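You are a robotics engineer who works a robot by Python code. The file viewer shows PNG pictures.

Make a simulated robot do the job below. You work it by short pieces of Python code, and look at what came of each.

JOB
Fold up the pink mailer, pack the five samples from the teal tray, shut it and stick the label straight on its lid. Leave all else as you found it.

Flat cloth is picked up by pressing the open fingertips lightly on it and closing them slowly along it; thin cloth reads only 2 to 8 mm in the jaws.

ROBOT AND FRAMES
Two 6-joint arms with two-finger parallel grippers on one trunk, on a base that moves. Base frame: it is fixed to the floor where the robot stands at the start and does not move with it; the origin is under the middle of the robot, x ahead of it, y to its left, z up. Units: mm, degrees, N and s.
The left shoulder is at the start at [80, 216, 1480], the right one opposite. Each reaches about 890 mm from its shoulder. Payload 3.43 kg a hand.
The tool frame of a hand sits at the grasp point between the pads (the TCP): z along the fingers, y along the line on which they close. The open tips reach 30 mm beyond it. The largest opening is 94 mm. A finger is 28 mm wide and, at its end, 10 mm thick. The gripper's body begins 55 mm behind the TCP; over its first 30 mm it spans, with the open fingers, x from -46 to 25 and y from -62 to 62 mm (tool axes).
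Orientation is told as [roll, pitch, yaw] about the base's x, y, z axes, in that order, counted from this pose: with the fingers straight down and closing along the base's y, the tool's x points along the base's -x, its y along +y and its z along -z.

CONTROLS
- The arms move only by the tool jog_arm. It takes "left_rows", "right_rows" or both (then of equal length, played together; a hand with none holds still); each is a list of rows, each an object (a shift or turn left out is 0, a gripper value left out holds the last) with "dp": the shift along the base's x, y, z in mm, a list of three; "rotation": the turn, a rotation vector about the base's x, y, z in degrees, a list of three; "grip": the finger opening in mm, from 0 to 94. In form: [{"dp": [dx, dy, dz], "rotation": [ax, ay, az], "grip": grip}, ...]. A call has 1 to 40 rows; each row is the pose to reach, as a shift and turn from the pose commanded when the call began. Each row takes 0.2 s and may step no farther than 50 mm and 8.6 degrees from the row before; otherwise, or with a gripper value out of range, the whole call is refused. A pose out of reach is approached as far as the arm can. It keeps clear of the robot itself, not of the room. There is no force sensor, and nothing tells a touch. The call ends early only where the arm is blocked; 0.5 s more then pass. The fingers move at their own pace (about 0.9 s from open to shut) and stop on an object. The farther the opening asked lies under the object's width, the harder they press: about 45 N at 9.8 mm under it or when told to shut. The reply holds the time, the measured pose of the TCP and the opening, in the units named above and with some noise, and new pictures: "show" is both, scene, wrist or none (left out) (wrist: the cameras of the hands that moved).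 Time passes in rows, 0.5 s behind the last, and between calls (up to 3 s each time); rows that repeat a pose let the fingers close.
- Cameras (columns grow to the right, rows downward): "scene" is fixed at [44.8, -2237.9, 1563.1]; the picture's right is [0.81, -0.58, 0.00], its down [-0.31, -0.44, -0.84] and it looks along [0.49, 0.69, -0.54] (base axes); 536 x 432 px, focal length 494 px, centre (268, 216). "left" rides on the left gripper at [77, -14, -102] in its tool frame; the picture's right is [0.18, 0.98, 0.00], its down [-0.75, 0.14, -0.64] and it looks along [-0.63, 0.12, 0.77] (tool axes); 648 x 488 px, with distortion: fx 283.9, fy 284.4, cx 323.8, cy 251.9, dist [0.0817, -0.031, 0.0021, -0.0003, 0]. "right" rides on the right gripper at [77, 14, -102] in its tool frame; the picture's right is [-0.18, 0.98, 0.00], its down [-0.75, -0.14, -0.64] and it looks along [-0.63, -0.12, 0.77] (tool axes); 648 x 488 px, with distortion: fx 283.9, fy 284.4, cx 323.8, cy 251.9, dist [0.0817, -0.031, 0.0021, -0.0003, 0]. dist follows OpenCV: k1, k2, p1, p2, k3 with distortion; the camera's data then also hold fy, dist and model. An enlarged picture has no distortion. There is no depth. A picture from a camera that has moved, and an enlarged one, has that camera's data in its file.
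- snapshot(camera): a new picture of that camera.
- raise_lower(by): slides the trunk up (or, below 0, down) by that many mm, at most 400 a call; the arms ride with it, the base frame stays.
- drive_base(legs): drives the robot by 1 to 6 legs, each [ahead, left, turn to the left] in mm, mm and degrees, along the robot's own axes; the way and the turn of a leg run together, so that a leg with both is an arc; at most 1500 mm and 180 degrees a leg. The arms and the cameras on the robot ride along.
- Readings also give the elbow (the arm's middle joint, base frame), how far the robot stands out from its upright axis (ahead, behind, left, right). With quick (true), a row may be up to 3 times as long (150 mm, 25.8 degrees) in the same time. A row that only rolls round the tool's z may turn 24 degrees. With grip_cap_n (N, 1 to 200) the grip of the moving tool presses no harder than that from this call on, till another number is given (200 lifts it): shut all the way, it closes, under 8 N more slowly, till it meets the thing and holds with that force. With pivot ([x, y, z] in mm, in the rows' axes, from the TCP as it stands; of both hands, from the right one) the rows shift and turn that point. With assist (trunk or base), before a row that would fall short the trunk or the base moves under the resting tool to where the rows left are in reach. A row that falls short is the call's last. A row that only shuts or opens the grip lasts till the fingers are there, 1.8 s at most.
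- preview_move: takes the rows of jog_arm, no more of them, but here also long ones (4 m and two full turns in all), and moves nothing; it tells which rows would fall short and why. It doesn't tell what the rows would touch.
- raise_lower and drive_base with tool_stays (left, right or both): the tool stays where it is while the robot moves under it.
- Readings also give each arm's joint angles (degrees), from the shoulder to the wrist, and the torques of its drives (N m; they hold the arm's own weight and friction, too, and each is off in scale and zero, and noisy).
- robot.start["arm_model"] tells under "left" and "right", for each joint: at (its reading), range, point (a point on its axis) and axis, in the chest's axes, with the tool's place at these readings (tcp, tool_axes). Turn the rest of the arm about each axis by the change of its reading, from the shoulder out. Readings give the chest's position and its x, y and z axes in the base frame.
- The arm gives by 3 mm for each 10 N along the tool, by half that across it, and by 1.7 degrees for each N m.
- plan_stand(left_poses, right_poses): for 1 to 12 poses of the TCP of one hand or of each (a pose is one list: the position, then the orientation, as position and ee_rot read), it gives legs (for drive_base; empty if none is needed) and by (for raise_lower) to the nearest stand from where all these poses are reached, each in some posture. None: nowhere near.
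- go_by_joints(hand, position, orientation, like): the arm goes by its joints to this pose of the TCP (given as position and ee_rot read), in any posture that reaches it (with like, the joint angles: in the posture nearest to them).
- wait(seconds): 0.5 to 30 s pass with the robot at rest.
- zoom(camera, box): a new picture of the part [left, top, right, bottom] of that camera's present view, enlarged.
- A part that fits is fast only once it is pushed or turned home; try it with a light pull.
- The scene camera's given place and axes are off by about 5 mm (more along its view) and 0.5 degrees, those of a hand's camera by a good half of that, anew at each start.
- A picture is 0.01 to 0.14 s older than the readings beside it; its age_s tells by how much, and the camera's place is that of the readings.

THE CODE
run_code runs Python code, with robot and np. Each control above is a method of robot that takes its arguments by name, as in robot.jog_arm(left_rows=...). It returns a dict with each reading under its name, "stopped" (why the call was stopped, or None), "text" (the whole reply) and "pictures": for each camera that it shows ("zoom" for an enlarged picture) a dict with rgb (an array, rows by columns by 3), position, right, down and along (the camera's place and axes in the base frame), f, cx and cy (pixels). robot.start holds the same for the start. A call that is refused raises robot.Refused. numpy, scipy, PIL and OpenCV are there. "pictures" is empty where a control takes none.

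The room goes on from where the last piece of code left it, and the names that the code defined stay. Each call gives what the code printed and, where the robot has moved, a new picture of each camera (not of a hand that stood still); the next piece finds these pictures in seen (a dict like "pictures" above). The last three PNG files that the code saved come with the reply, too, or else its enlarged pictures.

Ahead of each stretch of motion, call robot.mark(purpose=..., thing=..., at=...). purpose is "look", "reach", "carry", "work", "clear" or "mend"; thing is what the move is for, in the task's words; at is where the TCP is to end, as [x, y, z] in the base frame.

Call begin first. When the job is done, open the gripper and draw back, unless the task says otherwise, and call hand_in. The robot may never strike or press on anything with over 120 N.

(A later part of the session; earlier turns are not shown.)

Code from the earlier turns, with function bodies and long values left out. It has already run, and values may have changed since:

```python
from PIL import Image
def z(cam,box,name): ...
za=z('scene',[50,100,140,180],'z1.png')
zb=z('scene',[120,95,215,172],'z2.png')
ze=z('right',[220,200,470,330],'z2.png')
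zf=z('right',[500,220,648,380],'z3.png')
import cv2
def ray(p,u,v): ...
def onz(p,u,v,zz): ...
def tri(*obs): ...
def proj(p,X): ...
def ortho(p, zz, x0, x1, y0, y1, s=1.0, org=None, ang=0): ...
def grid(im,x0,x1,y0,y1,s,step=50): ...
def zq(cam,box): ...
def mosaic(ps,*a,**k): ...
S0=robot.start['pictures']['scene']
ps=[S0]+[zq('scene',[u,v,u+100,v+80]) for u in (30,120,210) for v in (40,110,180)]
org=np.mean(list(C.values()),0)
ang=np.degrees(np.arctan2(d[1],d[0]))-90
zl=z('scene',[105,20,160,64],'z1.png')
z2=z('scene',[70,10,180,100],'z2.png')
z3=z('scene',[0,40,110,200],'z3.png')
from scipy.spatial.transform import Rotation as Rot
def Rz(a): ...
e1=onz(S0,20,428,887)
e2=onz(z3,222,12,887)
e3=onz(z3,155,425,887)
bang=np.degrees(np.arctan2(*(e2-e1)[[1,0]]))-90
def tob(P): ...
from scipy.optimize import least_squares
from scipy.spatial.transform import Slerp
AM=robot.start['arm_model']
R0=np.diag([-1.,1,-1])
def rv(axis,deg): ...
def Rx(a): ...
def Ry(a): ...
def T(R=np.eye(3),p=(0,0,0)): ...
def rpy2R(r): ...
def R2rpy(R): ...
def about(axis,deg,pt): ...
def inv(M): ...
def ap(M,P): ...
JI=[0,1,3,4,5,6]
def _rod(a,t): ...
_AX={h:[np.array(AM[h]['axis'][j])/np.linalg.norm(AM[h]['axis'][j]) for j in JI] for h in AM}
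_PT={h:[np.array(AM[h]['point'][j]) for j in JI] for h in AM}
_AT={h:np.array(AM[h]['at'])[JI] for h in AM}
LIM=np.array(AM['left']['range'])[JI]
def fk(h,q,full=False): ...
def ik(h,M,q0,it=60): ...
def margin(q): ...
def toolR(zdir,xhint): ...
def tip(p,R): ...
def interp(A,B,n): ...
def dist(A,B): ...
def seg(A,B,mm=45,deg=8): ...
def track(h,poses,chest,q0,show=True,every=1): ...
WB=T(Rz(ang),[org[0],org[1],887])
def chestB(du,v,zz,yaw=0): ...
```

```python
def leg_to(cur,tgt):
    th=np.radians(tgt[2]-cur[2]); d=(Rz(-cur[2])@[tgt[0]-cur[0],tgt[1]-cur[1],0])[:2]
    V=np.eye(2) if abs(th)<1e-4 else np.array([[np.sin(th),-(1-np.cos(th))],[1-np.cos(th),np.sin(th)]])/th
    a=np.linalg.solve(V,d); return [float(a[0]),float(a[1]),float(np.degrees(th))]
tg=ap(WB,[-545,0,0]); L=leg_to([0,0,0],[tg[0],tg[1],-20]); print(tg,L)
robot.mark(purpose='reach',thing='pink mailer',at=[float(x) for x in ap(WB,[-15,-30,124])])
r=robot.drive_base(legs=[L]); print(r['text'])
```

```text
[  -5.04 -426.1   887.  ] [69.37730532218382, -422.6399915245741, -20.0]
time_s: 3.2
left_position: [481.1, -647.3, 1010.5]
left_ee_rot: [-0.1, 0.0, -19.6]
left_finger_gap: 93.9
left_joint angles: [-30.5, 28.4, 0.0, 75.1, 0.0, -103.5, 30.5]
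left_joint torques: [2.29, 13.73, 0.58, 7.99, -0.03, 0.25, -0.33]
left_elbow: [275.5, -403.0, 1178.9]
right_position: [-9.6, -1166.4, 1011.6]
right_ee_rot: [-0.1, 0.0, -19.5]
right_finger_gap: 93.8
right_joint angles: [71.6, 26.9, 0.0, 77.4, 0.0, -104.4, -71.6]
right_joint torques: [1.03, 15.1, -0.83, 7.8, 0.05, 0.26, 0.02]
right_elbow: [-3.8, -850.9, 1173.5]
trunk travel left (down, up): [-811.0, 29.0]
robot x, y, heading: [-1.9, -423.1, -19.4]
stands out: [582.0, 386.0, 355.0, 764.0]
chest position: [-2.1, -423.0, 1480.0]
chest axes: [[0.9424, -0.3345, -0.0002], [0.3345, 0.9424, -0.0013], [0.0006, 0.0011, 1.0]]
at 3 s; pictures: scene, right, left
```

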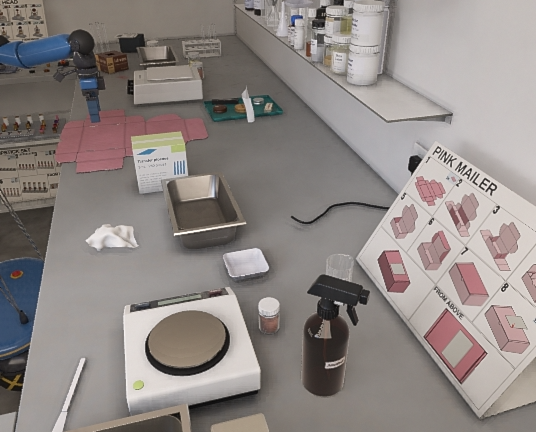

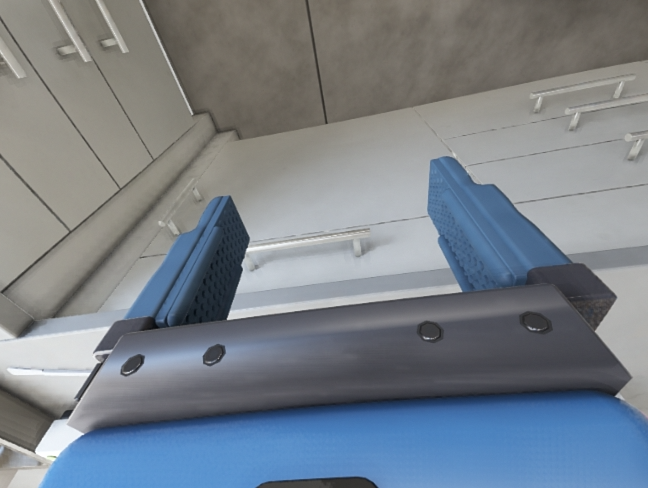

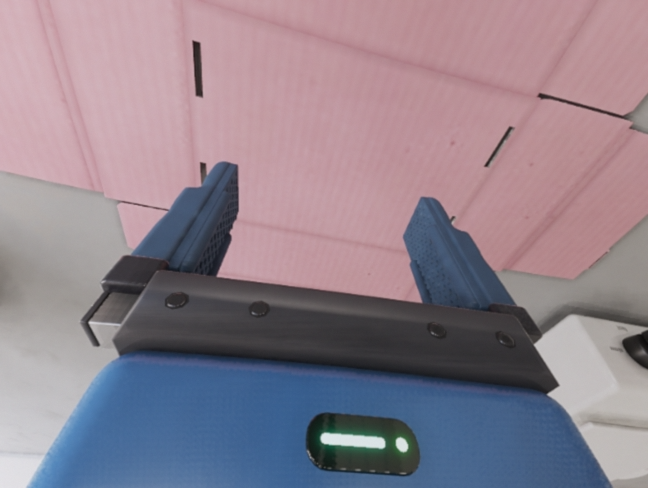

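```python
L1=seen['left']; S1=seen['scene']
la=z('left',[0,0,300,250],'z1.png')
lb=z('left',[400,40,648,300],'z2.png')
B=(-100,160,-280,280)
lt=[zq('left',[u,v,u+200,v+150]) for u in (0,150,300,448) for v in (0,100,200)]
im=mosaic([L1]+lt,889.5,*B,s=2.4,org=org,ang=ang)
Image.fromarray(grid(im,*B,2.4,20)).save('o.png')
```

```text
z1.png (488, 648, 3) {'position': array([ 403.2, -634.4, 1112.8]), 'right': array([0.16, 0.99, 0.  ]), 'down': array([ 0.76, -0.12,  0.64]), 'along': array([ 0.63, -0.1 , -0.77]), 'f': 574.1, 'cx': 655.9, 'cy': 491.4, 'age_s': 0.026}
z2.png (488, 648, 3) {'position': array([ 403.2, -634.4, 1112.8]), 'right': array([0.16, 0.99, 0.  ]), 'down': array([ 0.76, -0.12,  0.64]), 'along': array([ 0.63, -0.1 , -0.77]), 'f': 548.5, 'cx': 21.2, 'cy': 395.7, 'age_s': 0.026}
at 3 s; pictures: z1.png, z2.png, o.png
```

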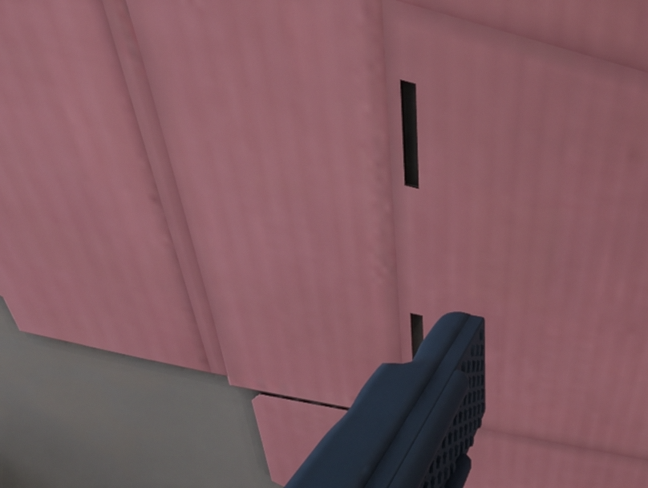

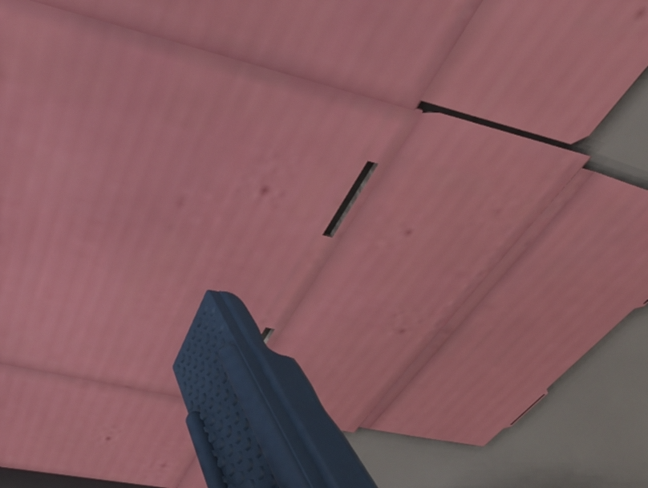

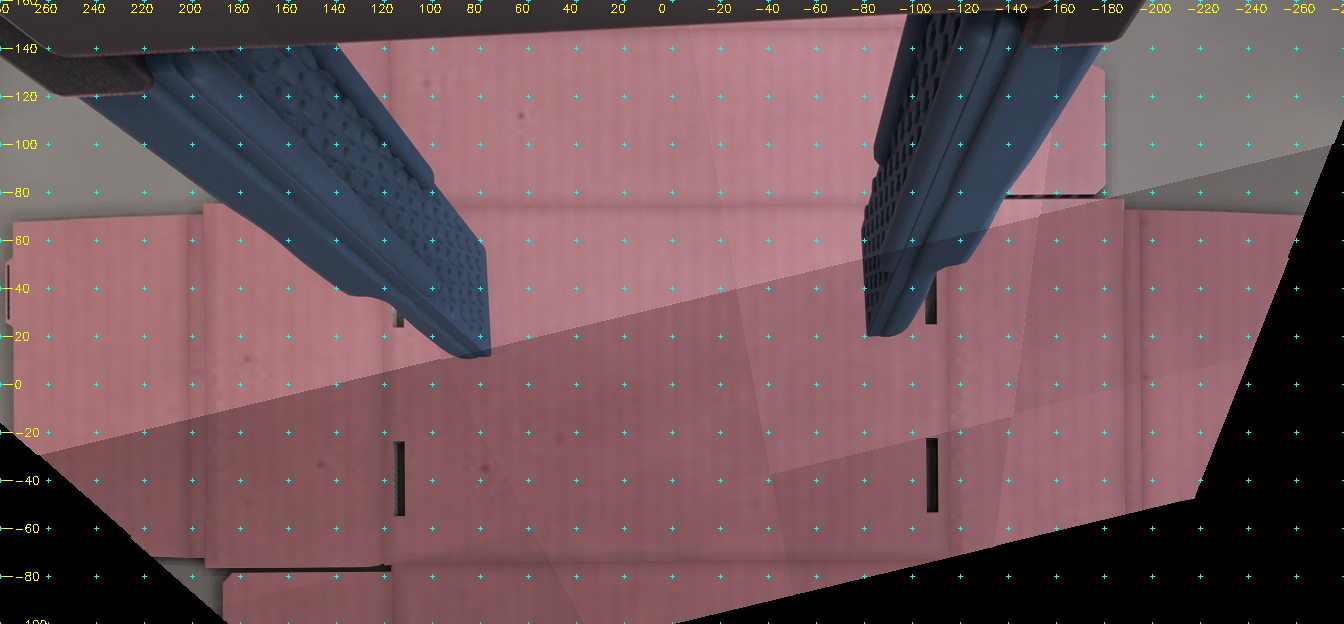

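```python
def pose_of(r,h): return T(rpy2R(r[h+'_ee_rot']),r[h+'_position'])
def tips_tool(g):
    return np.array([[sx*14,sy*(g/2+t),30] for sy in (-1,1) for sx,t in ((1,0),(1,10),(-1,10),(-1,0))],float)
def draw(p,polys,col=(255,255,0),closed=True,im=None,k=1):
    im=(p['rgb'].copy() if k==1 else cv2.resize(p['rgb'],None,fx=k,fy=k,interpolation=cv2.INTER_CUBIC)) if im is None else im
    for P in polys:
        P=np.array(P,float)
        if ((P-np.array(p['position']))@np.array(p['along'])).min()<5: continue
        uv=proj(p,P)*k
        if np.abs(uv).max()>1e4: continue
        cv2.polylines(im,[np.round((uv-0.5)*16).astype(np.int32)],closed,col,1,cv2.LINE_AA,4)
    return im
def save(im,n): Image.fromarray(im).save(n)
ML=pose_of(r,'left'); tp=ap(ML,tips_tool(93.9))
s1=zq('scene',[70,85,120,130]); save(draw(s1,[tp[:4],tp[4:]],k=2),'z1.png')
f1=zq('left',[180,140,280,240]); f2=zq('left',[380,175,480,275])
save(np.hstack([draw(f1,[tp[:4]]),draw(f2,[tp[4:]])]),'z2.png')
print(tri((ze,326,329),(la,409,81)), tri((ze,326,329),(za,213,273)), tri((la,409,81),(za,213,273)))
print(tri((lb,373,163),(za,237,143)))
```

```text
(array([ 407.28, -710.34,  900.2 ]), [0.1, 0.1]) (array([ 411.57, -711.24,  892.92]), [2.7, 2.7]) (array([ 408.38, -713.66,  891.82]), [0.9, 0.9])
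(array([ 492.31, -507.11,  886.47]), [0.5, 0.5])
at 3 s; pictures: z1.png, z2.png
```

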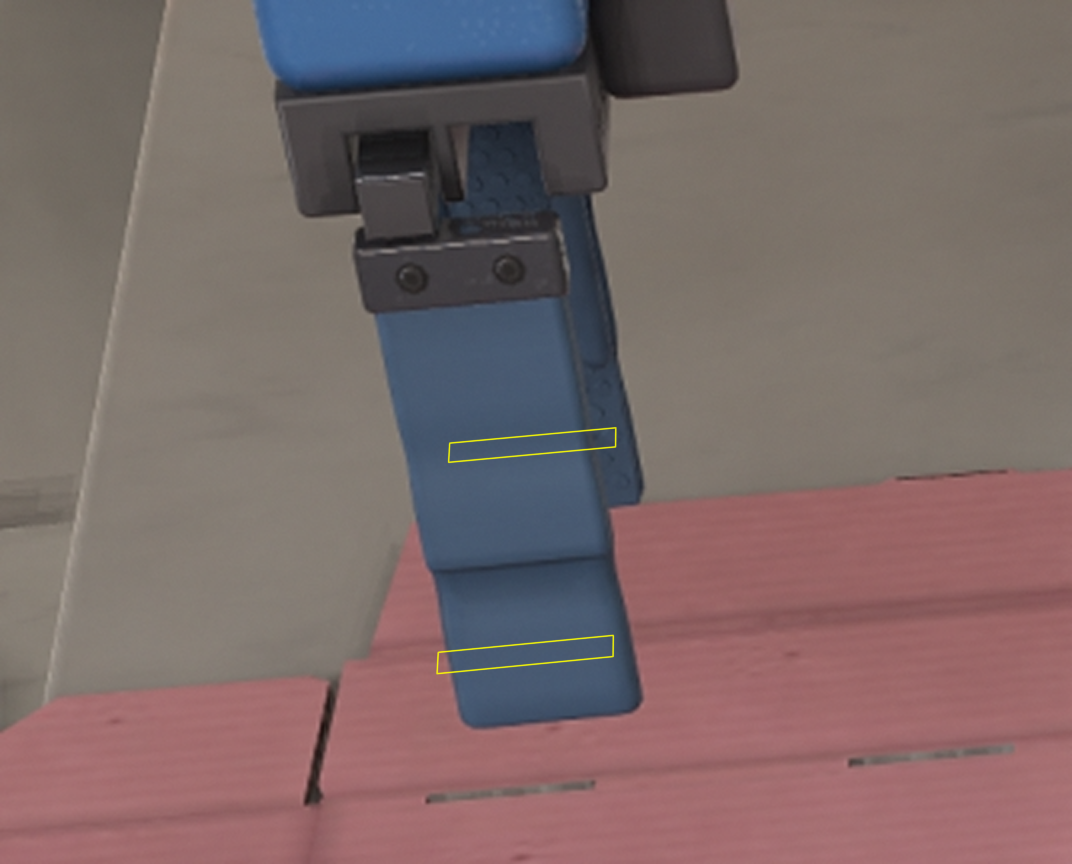

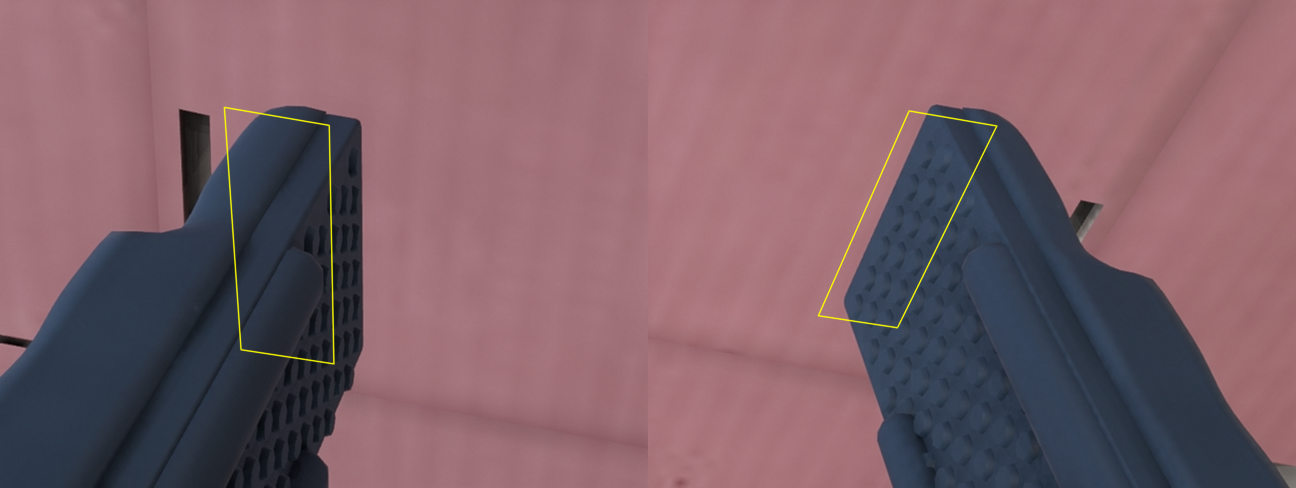

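```python
MR=pose_of(r,'right'); tq=ap(MR,tips_tool(93.8))
f3=zq('right',[170,175,270,275]); f4=zq('right',[395,135,495,235])
save(np.hstack([draw(f3,[tq[:4]]),draw(f4,[tq[4:]])]),'z2.png')
s2=zq('scene',[52,105,132,177]); save(cv2.resize(s2['rgb'],None,fx=2,fy=2,interpolation=cv2.INTER_CUBIC),'z1.png')
save(np.hstack([cv2.resize(ze['rgb'][120:380,0:420],None,fx=2,fy=2,interpolation=cv2.INTER_CUBIC)]),'z3.png')
```

```text
at 3 s; pictures: z2.png, z1.png, z3.png
```

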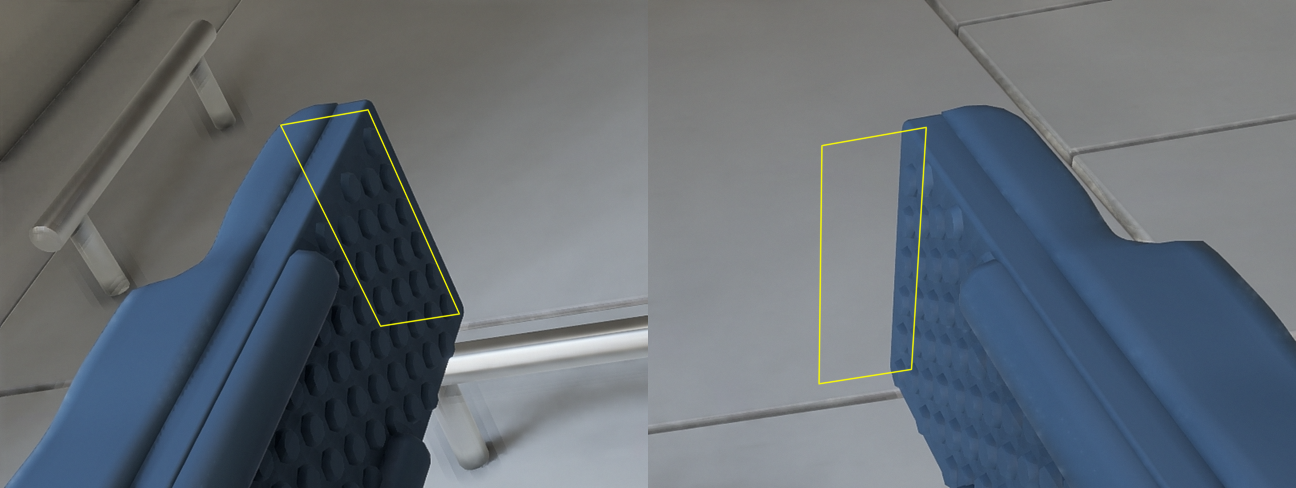

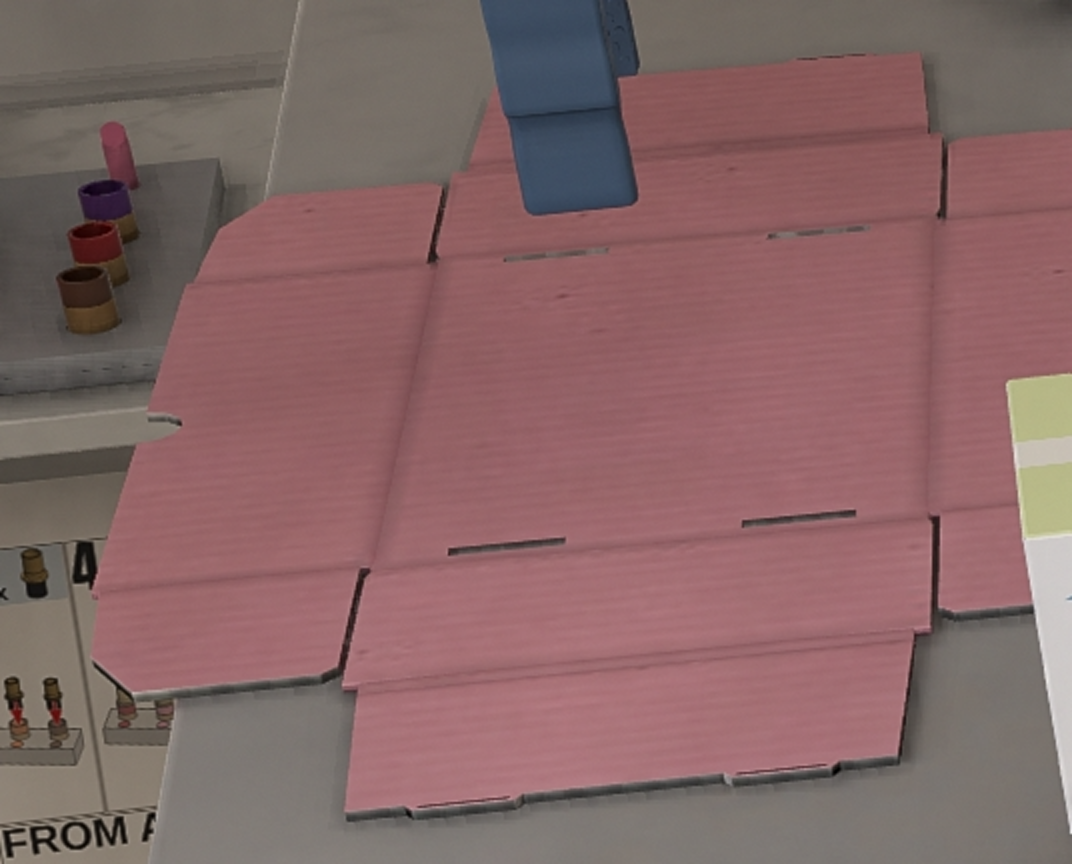

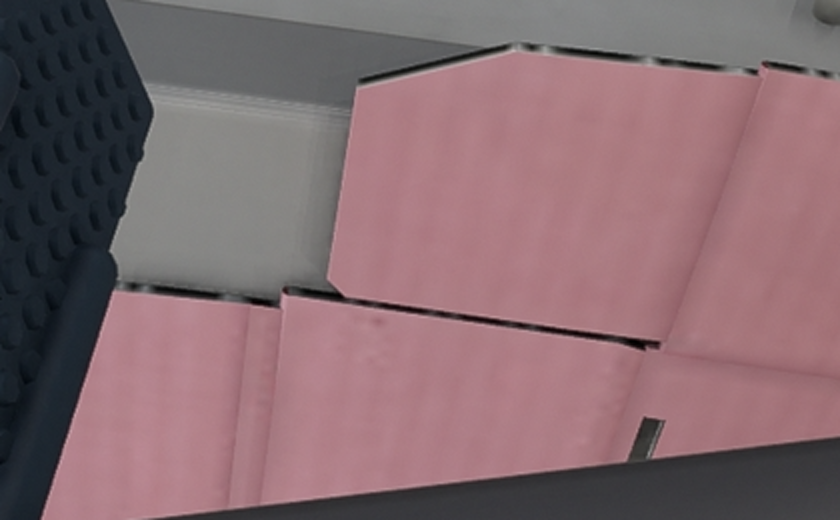

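```python
CAL={'scene':np.zeros(6),'left':np.zeros(6),'right':np.zeros(6)}
def cal(p,cam,c=None):
    c=CAL[cam] if c is None else c
    A=np.stack([p['right'],p['down'],p['along']],1).astype(float)
    q=dict(p); q['position']=np.array(p['position'])+A@c[:3]
    A2=A@Rot.from_rotvec(np.radians(c[3:])).as_matrix()
    q['right'],q['down'],q['along']=A2.T; return q
ML0=pose_of(robot.start,'left'); MR0=pose_of(robot.start,'right')
zs0=dict(S0,f=1392.4,cx=756.0,cy=609.3)
OBS=[]  # (cam, picture, name, u, v, sigma px)
def ob(cam,p,d,s,k=1):
    for n,(u,v) in d.items(): OBS.append((cam,{a:b for a,b in p.items() if a!='rgb'},n,u/k,v/k,s))
ob('scene',s2,dict(FRf=(449,552),FRr=(565,541),BRf=(743,524),BRr=(855,513),FLf=(504,260),FLr=(607,250),BLf=(769,237),BLr=(868,228),ROf=(343,687),ROr=(931,629),RIf=(346,814),RIr=(898,757),E1=(94,660),E2=(134,693),WR=(93,596),LOf=(453,173),LOr=(942,135),LIr=(920,54)),1.2,2)
ob('scene',za,dict(LIf=(233,66)),1.5)
ob('right',ze,dict(FRf=(327,329.5),ROf=(142,266.5),E2=(179,164),E1=(259.5,146),WR=(381,155)),1.5)
ob('right',zf,dict(LIf=(619,346)),2.5)
ob('left',la,dict(FRf=(408.5,81),FRr=(412,187),BRf=(417,314),ROr=(229,384),RIr=(20,331)),1.5)
ob('left',lb,dict(FLf=(372.5,162.5),FLr=(328,236),BLf=(269,329),LOf=(589,157),LOr=(356,431),LIr=(483,446)),1.5)
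FIX=[]  # (cam, picture, world point, u, v, sigma)
def fx(cam,p,M,pt,u,v,s): FIX.append((cam,{a:b for a,b in p.items() if a!='rgb'},ap(M,pt),u,v,s))
fx('left',f1,ML,[14,-47,30],360,119,3);fx('left',f1,ML,[-14,-47,30],362,360,3)
fx('left',f2,ML,[14,47,30],284,103,3);fx('left',f2,ML,[-14,47,30],196,304,3)
fx('right',f3,MR,[14,-47,30],372,99,3);fx('right',f3,MR,[-14,-47,30],466,316,3)
fx('right',f4,MR,[14,47,30],256,119,3);fx('right',f4,MR,[-14,47,30],243,384,3)
fx('scene',s1,ML,[14,-53,30],233,365,3);fx('scene',s1,ML,[-14,-53,30],322,356,3);fx('scene',s1,ML,[-14,47,30],322.5,251.5,2)
fx('scene',zs0,ML0,[0,-53,30],177,212.5,1.5);fx('scene',zs0,MR0,[0,-53,30],78.5,410,1.5)
def BA(verbose=True):
    names=sorted({o[2] for o in OBS})
    x0=np.r_[CAL['scene'],CAL['left'],CAL['right'],900,np.concatenate([onz(*[(o[1],o[3],o[4]) for o in OBS if o[2]==n][0],900)[:2] for n in names])]
    def f(x):
        c=dict(scene=x[:6],left=x[6:12],right=x[12:18]);P={n:np.r_[x[19+2*i:21+2*i],x[18]] for i,n in enumerate(names)}
        e=[x[:6]/[5,5,12,.5,.5,.5],x[6:12]/[3,3,8,.35,.35,.35],x[12:18]/[3,3,8,.35,.35,.35]]
        for cam,p,n,u,v,s in OBS: e.append((proj(cal(p,cam,c[cam]),P[n])[0]-[u,v])/s)
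        for cam,p,X,u,v,s in FIX: e.append((proj(cal(p,cam,c[cam]),X)[0]-[u,v])/s)
        return np.concatenate(e)
    s=least_squares(f,x0,loss='soft_l1',f_scale=2); x=s.x
    cov=np.linalg.inv(s.jac.T@s.jac)
    print('z',x[18],'+-',cov[18,18]**.5,'cost',s.cost);print(x[:6],x[6:12],x[12:18])
    if verbose: print(np.round(s.fun[18:].reshape(-1,2),1).tolist())
    CAL.update(scene=x[:6],left=x[6:12],right=x[12:18])
    return {n:np.r_[x[19+2*i:21+2*i],x[18]] for i,n in enumerate(names)}
PT=BA()
def frame_from(PT):
    c=np.mean([PT[k] for k in ('FRf','FRr','BRf','BRr','FLf','FLr','BLf','BLr')],0)
    d=sum(PT[a]-PT[b] for a,b in (('FLf','FRf'),('FLr','FRr'),('BLf','BRf'),('LOf','ROf'),('LOr','ROr'),('LIr','RIr')))
    return c,np.degrees(np.arctan2(d[1],d[0]))-90
org,ang=frame_from(PT);print(org,ang)
for k,v in PT.items(): print(k,Rz(-ang)@(v-org))
```

```text
z 900.7528528726729 +- 0.595765726792795 cost 18.55009116160167
[-2.93 -2.29 -7.35  0.16  0.01  0.13] [-2.45  1.4  -1.5   0.13 -0.15  0.08] [-3.96 -2.83 10.57 -0.77  0.04 -0.08]
[[0.7, 0.7], [0.6, 0.6], [-0.2, 0.7], [0.0, 0.0], [0.7, 0.3], [0.7, 0.6], [0.2, 0.6], [0.0, 0.0], [-0.3, -0.1], [-0.6, -0.2], [0.0, 0.0], [-0.1, -0.3], [-0.3, -0.6], [-0.1, 0.7], [0.0, -0.2], [0.8, 0.4], [-0.9, -0.9], [-0.1, -0.2], [-0.3, -0.2], [0.6, 0.3], [-0.1, 0.4], [0.2, 0.2], [-0.2, 0.2], [-0.1, -0.1], [-0.1, 0.3], [-0.2, -0.4], [0.3, -0.4], [0.2, 0.2], [-0.2, 0.7], [-0.2, 0.2], [0.2, -0.4], [0.3, -0.4], [0.2, -0.1], [0.2, -0.4], [-0.5, 0.9], [-0.1, 0.0], [0.6, 0.4], [0.5, -1.0], [-0.3, 0.0], [-1.5, 1.1], [-0.6, -0.3], [0.6, -0.1], [0.1, 0.8], [-0.4, -1.7], [0.3, -1.2], [-0.3, -1.1], [-0.6, 0.3], [-0.6, -0.8], [-0.1, -1.5]]
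[ 495.36 -634.93  900.75] -22.351583126281852
BLf [ 23.39 105.7    0.  ]
BLr [ 52.02 107.38   0.  ]
BRf [  22.99 -106.44    0.  ]
BRr [  52.44 -105.08    0.  ]
E1 [-137.76 -152.66    0.  ]
E2 [-124.96 -177.53    0.  ]
FLf [-52.52 105.77   0.  ]
FLr [-23.04 106.2    0.  ]
FRf [ -52.54 -106.86    0.  ]
FRr [ -22.74 -106.67    0.  ]
LIf [-66.49 259.89   0.  ]
LIr [ 65.51 258.49   0.  ]
LOf [-72.62 183.     0.  ]
LOr [ 72.38 184.03   0.  ]
RIf [ -65.98 -260.07    0.  ]
RIr [  65.87 -259.13    0.  ]
ROf [ -73.41 -185.2     0.  ]
ROr [  72.92 -184.59    0.  ]
WR [-142.64 -112.27    0.  ]
at 3 s; pictures: none, as the robot has not moved
```

```python
ZB=898.0
WB=T(Rz(ang),[org[0],org[1],ZB])
B=(-160,160,-280,280)
im=mosaic([cal(p,'left') for p in [L1]+lt],900.7,*B,s=2.4,org=org,ang=ang)
im2=mosaic([cal(p,'right') for p in [robot.start['pictures']['right'],ze]],900.7,*B,s=2.4,org=org,ang=ang)
im[int(2.4*235):]=im2[int(2.4*235):]
save(grid(im,*B,2.4,20),'o.png')
B=(-160,360,-280,280)
im=mosaic([cal(p,'scene') for p in ps+[za,zb]],900.7,*B,s=2,org=org,ang=ang)
save(grid(im,*B,2,20),'o2.png')
BW=inv(WB)
for p,cam,u,v in [(ze,'right',80,170),(ze,'right',170,177),(s2,'scene',134,98),(s2,'scene',150,5),(s2,'scene',88,350),(s2,'scene',75,428)]:
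    print(ap(BW,onz(cal(p,cam),u,v,ZB)))
```

```text
[-113.42 -210.58    0.  ]
[-116.72 -179.96    0.  ]
[-128.03  184.46    0.  ]
[-134.69  356.47    0.  ]
[-115.32 -177.34    0.  ]
[-111.6  -266.72    0.  ]
at 3 s; pictures: o.png, o2.png
```

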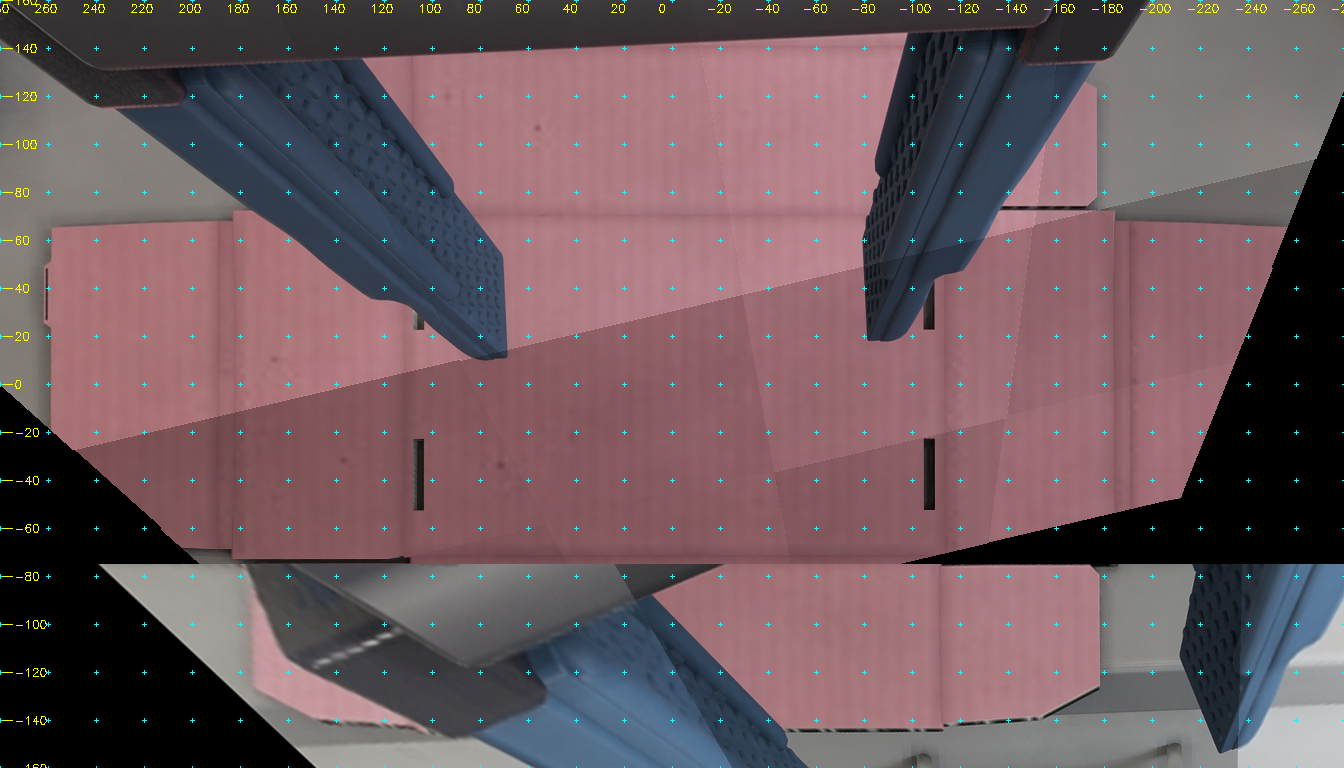

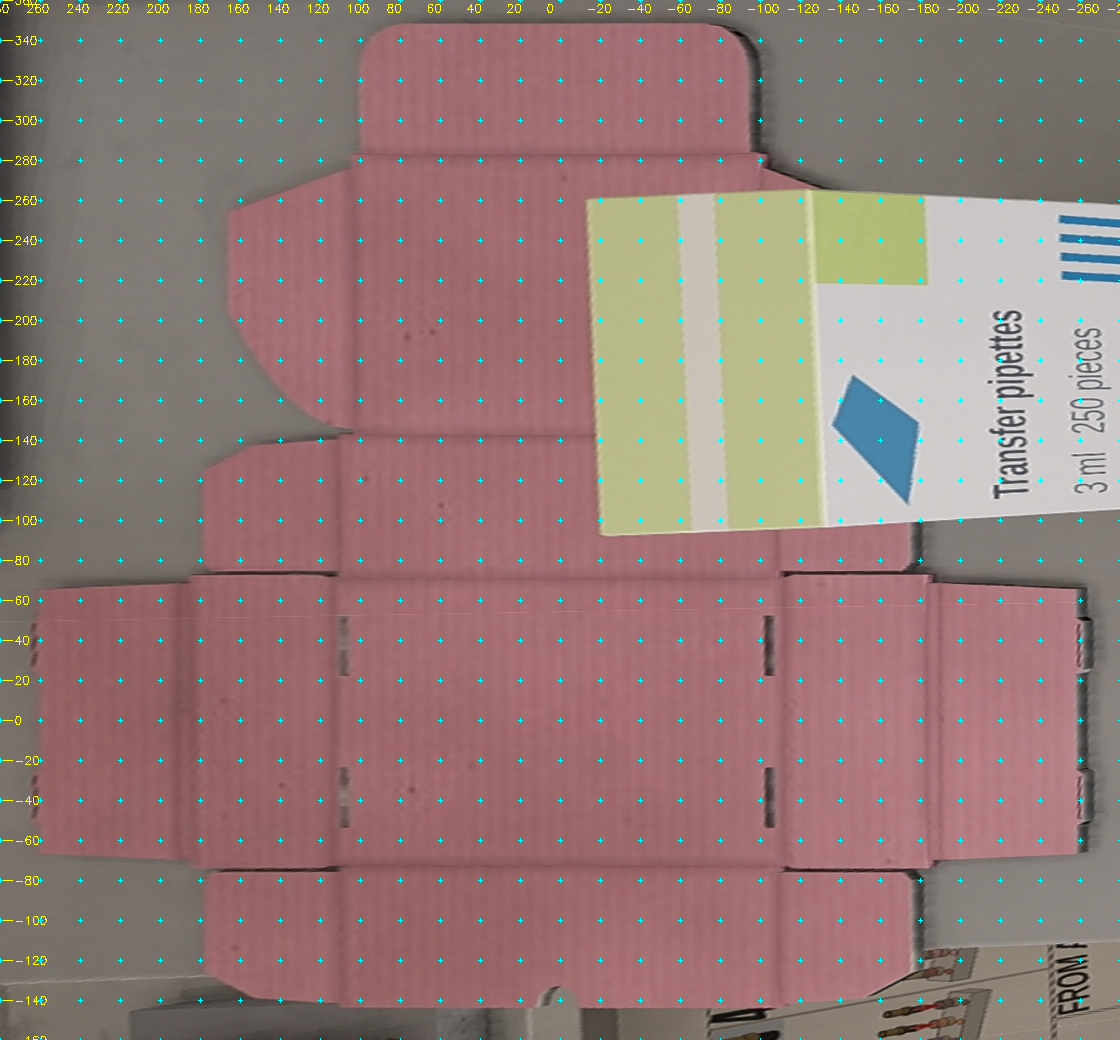

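```python
TH=2.7
def boxmodel(a):
    """panels as {name:(T, polygon Nx3 in flat-blank coords)}; angles in deg, valley positive"""
    g=lambda k:a.get(k,0); h=TH/2
    def P(pts): return np.array([[x,y,h] for x,y in pts],float)
    M={}
    M['floor']=(np.eye(4),P([(-71.5,-113),(71.5,-113),(71.5,113),(-71.5,113)]))
    F=about([0,1,0],g('front'),[-71.5,0,h]); Bk=about([0,-1,0],g('back'),[71.5,0,h])
    M['front']=(F,P([(-71.5,-110.3),(-142.5,-110.3),(-142.5,110.3),(-71.5,110.3)]))
    M['back']=(Bk,P([(71.5,-110.3),(142.5,-110.3),(142.5,110.3),(71.5,110.3)]))
    Ld=Bk@about([0,-1,0],g('lid'),[142.5,0,h])
    M['lid']=(Ld,P([(142.5,-103.5),(283,-103.5),(283,103.5),(142.5,103.5)]))
    M['tuck']=(Ld@about([0,-1,0],g('tuck'),[283,0,h]),P([(283,-99),(330,-99),(343,-93),(348.5,-80),(348.5,80),(343,93),(330,99),(283,99)]))
    for s,n in ((1,'L'),(-1,'R')):
        ear=[(74.5,110.3),(74.5,173),(78,177),(125,177),(138,153),(141,110.3)]
        M['eF'+n]=(F@about([s,0,0],g('eF'+n),[0,s*110.3,h]),P([(-x,s*y) for x,y in ear]))
        M['eB'+n]=(Bk@about([s,0,0],g('eB'+n),[0,s*110.3,h]),P([(x,s*y) for x,y in ear]))
        M['d'+n]=(Ld@about([s,0,0],g('d'+n),[0,s*103.5,h]),P([(x,s*y) for x,y in [(145,103.5),(149,118),(165,138),(183,153),(205,166),(255,166),(276,103.5)]]))
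        O=about([s,0,0],g('o'+n),[0,s*113,h]); S=O@about([s,0,0],g('s'+n),[0,s*184,h]); I=S@about([s,0,0],g('i'+n),[0,s*190.5,h])
        M['o'+n]=(O,P([(-72.7,s*113),(72.7,s*113),(72.7,s*184),(-72.7,s*184)]))
        M['s'+n]=(S,P([(-69,s*184),(69,s*184),(69,s*190.5),(-69,s*190.5)]))
        M['i'+n]=(I,P([(-69,s*190.5),(69,s*190.5),(66,s*259.3),(-66,s*259.3)]))
    return M
def polys(W,a): return {k:ap(W@M,P) for k,(M,P) in boxmodel(a).items()}
def handboxes(h,g):
    cy=-14 if h=='left' else 14
    B={}
    for s in (-1,1):
        lo,hi=sorted([s*g/2,s*(g/2+10)]); B['tip%+d'%s]=([-14,lo,8],[14,hi,30])
        lo,hi=sorted([s*g/2,s*(g/2+16)]); B['fin%+d'%s]=([-14,lo,-55],[14,hi,8])
    B['rail']=([-25,-62,-125],[25,62,-55]); B['side']=([-46,-30,-125],[-25,30,-70])
    B['cam']=([58,cy-24,-130],[102,cy+24,-88]); B['brk']=([25,cy-20,-150],[80,cy+20,-120])
    B['wrist']=([-42,-42,-250],[42,42,-125])
    return {k:(np.array(a,float),np.array(b,float)) for k,(a,b) in B.items()}
def boxedges(M,lo,hi):
    c=np.array([[x,y,zz] for x in (lo[0],hi[0]) for y in (lo[1],hi[1]) for zz in (lo[2],hi[2])]);c=ap(M,c)
    return [c[[0,1,3,2]],c[[4,5,7,6]],c[[0,1,5,4]],c[[2,3,7,6]]]
def handpolys(h,M,g): return sum([boxedges(M,lo,hi) for lo,hi in handboxes(h,g).values()],[])
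hp=cal(zq('scene',[30,20,150,130]),'scene')
im=draw(hp,handpolys('left',ML,94),k=2); im=draw(hp,polys(WB,{}).values(),(0,255,255),im=im,k=2); save(im,'z1.png')
```

```text
at 3 s; pictures: z1.png
```

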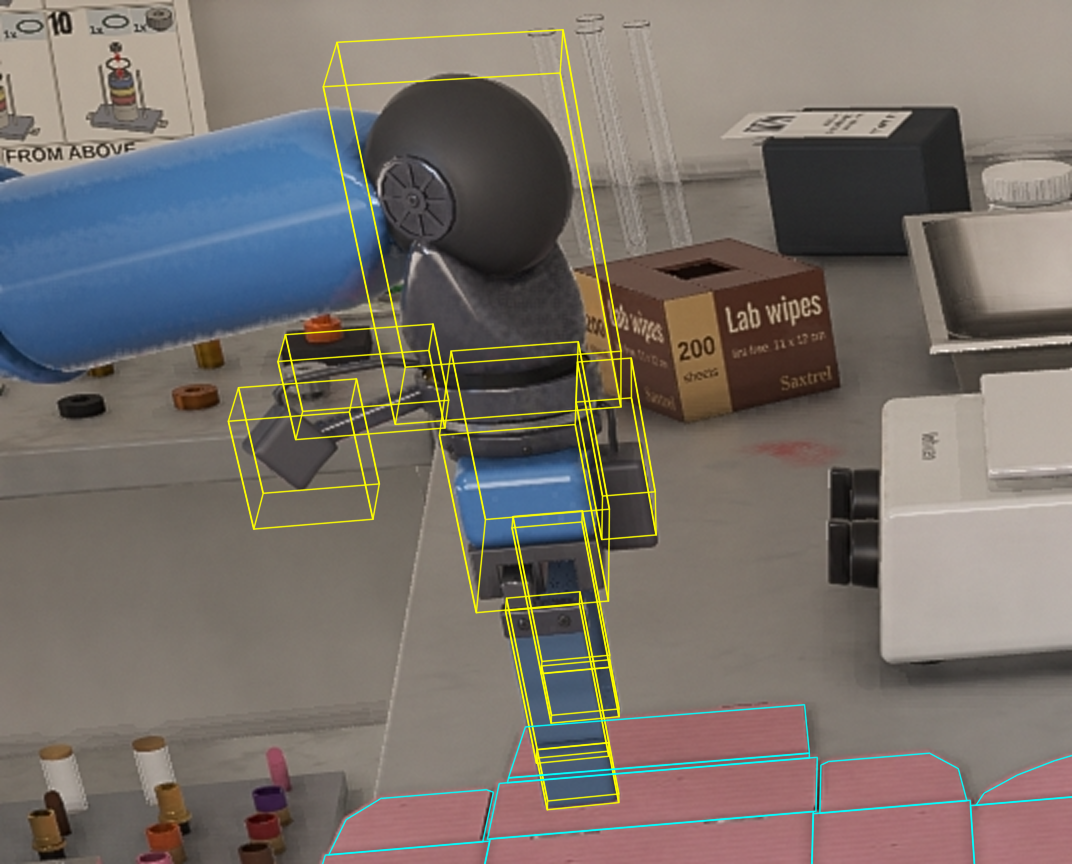

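```python
from matplotlib.path import Path as _MP
```

```text
Traceback (most recent call last):
  File "code20", line 2, in <module>
    from matplotlib.path import Path as _MP
ModuleNotFoundError: No module named 'matplotlib'
at 3 s; pictures: none, as the robot has not moved
```

```python
ST={}; CMD={}; GR={'left':94,'right':94}
def upd(r,sync=()):
    ST.update({k:v for k,v in r.items() if k!='pictures'})
    for h in sync: CMD[h]=pose_of(r,h)
upd(r,('left','right'))
def chest():
    return T(Rot.from_matrix(np.array(ST['chest axes']).T).as_matrix(),ST['chest position'])
def qnow(h): return np.array(ST[h+'_joint angles'])[JI]
def meas(h): return pose_of(ST,h)
def fmt(M): return 'p%s z%s x%s'%(np.round(M[:3,3],1),np.round(M[:3,2],3),np.round(M[:3,0],3))
def path(wps,mm=40,deg=7.5,round_=0,n=None):
    """poses through the waypoints (first one is the start, not returned); corners rounded by round_ mm"""
    D=[wps[0]]
    for A,B_ in zip(wps[:-1],wps[1:]): D+=seg(A,B_,2,0.4)
    if round_:
        k=max(1,int(round_/2)); P=np.array([M[:3,3] for M in D]); Q=Rot.from_matrix([M[:3,:3] for M in D]).as_quat()
        for i in range(1,len(Q)):
            if Q[i]@Q[i-1]<0: Q[i]*=-1
        E=[]
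        for i in range(len(D)):
            w=min(k,i,len(D)-1-i); E.append(T(Rot.from_quat(Q[i-w:i+w+1].mean(0)).as_matrix(),P[i-w:i+w+1].mean(0)))
        D=E
    return resample(D,mm,deg,n)
def resample(D,mm=40,deg=7.5,n=None):
    s=np.r_[0,np.cumsum([max(d/mm,a/deg,1e-9) for d,a in (dist(A,B_) for A,B_ in zip(D[:-1],D[1:]))])]
    n=n or max(1,int(np.ceil(s[-1]-1e-6))); out=[]
    for t in np.arange(1,n+1)/n*s[-1]:
        i=min(np.searchsorted(s,t,side='right')-1,len(D)-2); f=np.clip((t-s[i])/(s[i+1]-s[i]),0,1)
        out.append(T(Slerp([0,1],Rot.from_matrix([D[i][:3,:3],D[i+1][:3,:3]]))(f).as_matrix(),D[i][:3,3]*(1-f)+D[i+1][:3,3]*f))
    return out
def mkrows(h,poses,grips):
    C=CMD[h]; rows=[]
    for M,g in zip(poses,grips):
        row=dict(dp=[float(x) for x in M[:3,3]-C[:3,3]],rotation=[float(x) for x in np.degrees(Rot.from_matrix(M[:3,:3]@C[:3,:3].T).as_rotvec())])
        if g is not None: row['grip']=float(g)
        rows.append(row)
    return rows
def _norm(left,right,gl,gr):
    n=max(len(left or []),len(right or [])); o={}
    for h,P,g in (('left',left,gl),('right',right,gr)):
        if not P and g is None: continue
        P=list(P or [CMD[h]]); P+= [P[-1]]*(n-len(P))
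        g=list(g)+[g[-1]]*(len(P)-len(g)) if isinstance(g,(list,tuple,np.ndarray)) else [g]*len(P)
        o[h]=(P,g)
    return o
def check(left=None,right=None,gl=None,gr=None,pv=True):
    o=_norm(left,right,gl,gr)
    for h,(P,g) in o.items():
        t=track(h,P,chest(),qnow(h),False); Q=np.array([qnow(h)]+[a for a,e in t])
        print(h,len(P),'rows; margin %.0f'%min(map(margin,Q[1:])),'maxstep',np.round(np.abs(np.diff(Q,axis=0)).max(0)),'err %.1f'%max(e for a,e in t),'end',np.round(Q[-1]))
    if pv and max(len(P) for P,g in o.values())<=40:
        print(robot.preview_move(**{h+'_rows':mkrows(h,P,g) for h,(P,g) in o.items()})['text'])
def go(left=None,right=None,gl=None,gr=None,W=None,**kw):
    o=_norm(left,right,gl,gr); n=max(len(P) for P,g in o.values())
    for i in range(0,n,40):
        r=robot.jog_arm(**{h+'_rows':mkrows(h,P[i:i+40],g[i:i+40]) for h,(P,g) in o.items()},**kw)
        upd(r)
        for h,(P,g) in o.items():
            CMD[h]=P[min(i+40,n)-1]
            gg=[x for x in g[i:i+40] if x is not None]
            if gg: GR[h]=gg[-1]
        if r['stopped']:
            print('STOPPED',r['stopped']);print(r['text']); upd(r,o.keys()); break
    report(o.keys(),W); return r
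def report(hs=('left','right'),W=None):
    Wi=inv(WB if W is None else W)
    for h in hs:
        M=Wi@meas(h); C=Wi@CMD[h]
        print(h,'tip',np.round(ap(M,[0,0,30]),1),'z',np.round(M[:3,2],3),'| meas-cmd',np.round(M[:3,3]-C[:3,3],1),np.round(np.degrees(Rot.from_matrix(M[:3,:3]@C[:3,:3].T).as_rotvec()),1),'gap',ST[h+'_finger_gap'],'q',ST[h+'_joint angles'],'tau',ST[h+'_joint torques'])
    print('t',ST['time_s'],'chest',ST['chest position'])
def mark(p,t,M): robot.mark(purpose=p,thing=t,at=[float(x) for x in (M[:3,3] if np.ndim(M)==2 else M)])
_SP={}
def samples(k,P):
    if k not in _SP:
        c=P[:,:2].astype(np.float32); lo,hi=c.min(0),c.max(0)
        g=[(x,y) for x in np.arange(lo[0],hi[0],5) for y in np.arange(lo[1],hi[1],5) if cv2.pointPolygonTest(c,(float(x),float(y)),False)>0]
        for a,b in zip(c,np.roll(c,-1,0)): g+=list(np.linspace(a,b,max(2,int(np.linalg.norm(a-b)/2.5))))
        _SP[k]=np.c_[np.array(g),np.full(len(g),TH/2)]
    return _SP[k]
def sdbox(X,lo,hi):
    d=np.maximum(lo-X,X-hi); return np.linalg.norm(np.maximum(d,0),axis=1)+np.minimum(d.max(1),0)
def boxpts(lo,hi,st=8):
    ax=[np.linspace(a,b,max(2,int((b-a)/st)+1)) for a,b in zip(lo,hi)]
    G_=np.stack(np.meshgrid(*ax,indexing='ij'),-1).reshape(-1,3)
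    return G_[((G_==lo)|(G_==hi)).any(1)]
WT=T(Rz(ang+2.1),ap(WB,[-121.7,0,0]))   # bench frame: origin on the edge
OBST={'bench':([0,-2000,-900],[900,1400,0]),'hotplate':([225,305,0],[520,620,105]),'pipettes':([210,-440,0],[375,-350,150])}
def clear(h,M,g,W=None,a=None,other=None,lim=8):
    out={}; HB=handboxes(h,g)
    if W is not None:
        for k,(Mk,P) in boxmodel(a).items():
            X=ap(inv(M)@W@Mk,samples(k,P))
            for n,(lo,hi) in HB.items():
                d=sdbox(X,lo,hi).min()-TH/2
                if d<lim: out[n+'/'+k]=round(float(d),1)
    for n,(lo,hi) in HB.items():
        X=boxpts(lo,hi)
        for k,(l2,h2) in OBST.items():
            d=sdbox(ap(inv(WT)@M,X),np.array(l2,float),np.array(h2,float)).min()
            if d<lim: out[n+'/'+k]=round(float(d),1)
        if other is not None:
            Y=ap(inv(other[0])@M,X)
            for k,(l2,h2) in handboxes('right' if h=='left' else 'left',other[1]).items():
                d=sdbox(Y,l2,h2).min()
                if d<lim+12: out[n+'/other.'+k]=round(float(d),1)
    return out
Rg=toolR(Rz(-45)@[1,0,0],[0,-1,0])
G0=WB@tip([-135.5,35,TH/2],Rg)
PRE=WB@T(p=[-35,20,0])@inv(WB)@G0
mid=WB@T(interp(inv(WB)@CMD['left'],inv(WB)@PRE,10)[6][:3,:3],[-190,50,70])
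pl=path([CMD['left'],mid,PRE],40,7,round_=40)
for i,M in enumerate(pl): print(i,np.round(ap(BW@M,[0,0,30])),clear('left',M,94 if i<3 else 30,WB,{},lim=20))
print(clear('left',G0,30,WB,{},lim=20))
check(left=pl,gl=30)
```

```text
0 [-26. -13.  78.] {}
1 [-43.  -9.  75.] {}
2 [-59.  -5.  71.] {}
3 [-76.  -1.  68.] {}
4 [-93.   3.  66.] {}
5 [-110.    8.   63.] {}
6 [-127.   13.   61.] {}
7 [-143.   18.   59.] {}
8 [-160.   24.   57.] {}
9 [-170.   29.   52.] {}
10 [-173.   35.   41.] {}
11 [-172.   42.   28.] {'tip+1/front': 19.5}
12 [-171.   48.   14.] {'tip+1/front': 17.6}
13 [-170.   55.    1.] {}
{'tip-1/front': 13.7, 'fin-1/front': 13.7, 'tip+1/front': 13.6, 'fin+1/front': 13.6, 'tip-1/bench': 16.5, 'tip+1/bench': 2.3, 'fin+1/bench': 17.2}
left 14 rows; margin 14 maxstep [ 3.  7. 11. 16.  8. 15.] err 0.0 end [ -5. -20.  71. 124. -55. -50.]
every row is in reach
at 3 s; pictures: scene
```

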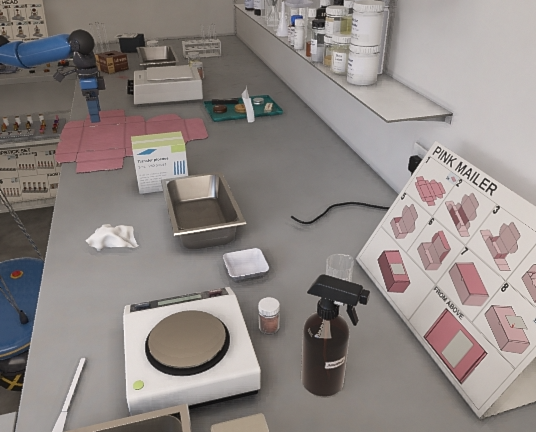

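```python
mark('reach','pink mailer front wall',G0)
r=go(left=pl,gl=30)
```

```text
left tip [-171.6   55.9    3. ] z [ 0.71 -0.71  0.  ] | meas-cmd [-1.1  0.9  1.5] [-0.2 -0.1 -0. ] gap 30.5 q [-4.1, -20.5, 0.0, 71.8, 123.3, -55.8, -49.2] tau [2.27, 0.74, -0.47, 6.13, 0.45, -0.47, -0.19]
t 6.5 chest [-3.4, -425.4, 1479.2]
at 6 s; pictures: scene, left
```

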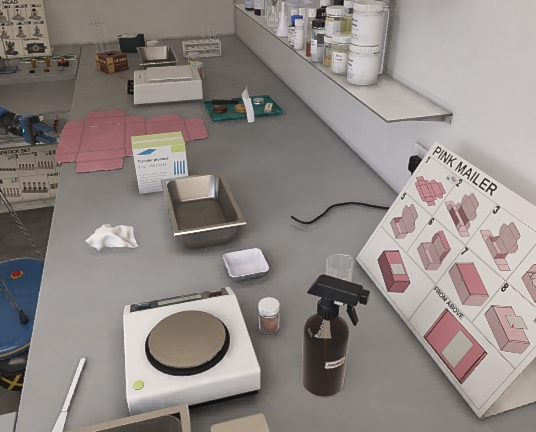

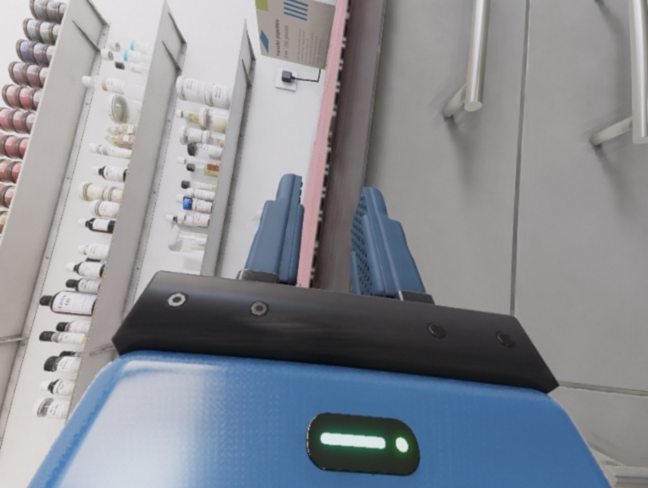

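```python
def look(cam,box,W=None,a=None,name=None,k=2,extra=(),hands=(),only=None):
    p=cal(zq(cam,box),cam); im=draw(p,[],k=k)
    if W is not None:
        P=polys(W,a); P=[v for n,v in P.items() if only is None or n in only]
        P=[np.concatenate([np.linspace(x,y,8) for x,y in zip(v,np.roll(v,-1,0))]) for v in P]
        segs=[v[i:i+2] for v in P for i in range(len(v)-1)]
        im=draw(p,segs,(0,255,255),False,im=im,k=k)
    if len(extra): im=draw(p,extra,(0,255,0),False,im=im,k=k)
    for h in hands: im=draw(p,handpolys(h,meas(h),ST[h+'_finger_gap'])[:16],im=im,k=k)
    if name: save(im,name)
    return p
edge=[ap(WT,[[0,v,0],[0,v+20,0]]) for v in range(-300,100,20)]
p=look('left',[230,100,430,300],WB,{},'z1.png',extra=edge,only=['front'],hands=['left'])
p=look('scene',[20,100,100,170],WB,{},'z2.png',extra=edge,hands=['left'])
```

```text
at 6 s; pictures: z1.png, z2.png
```

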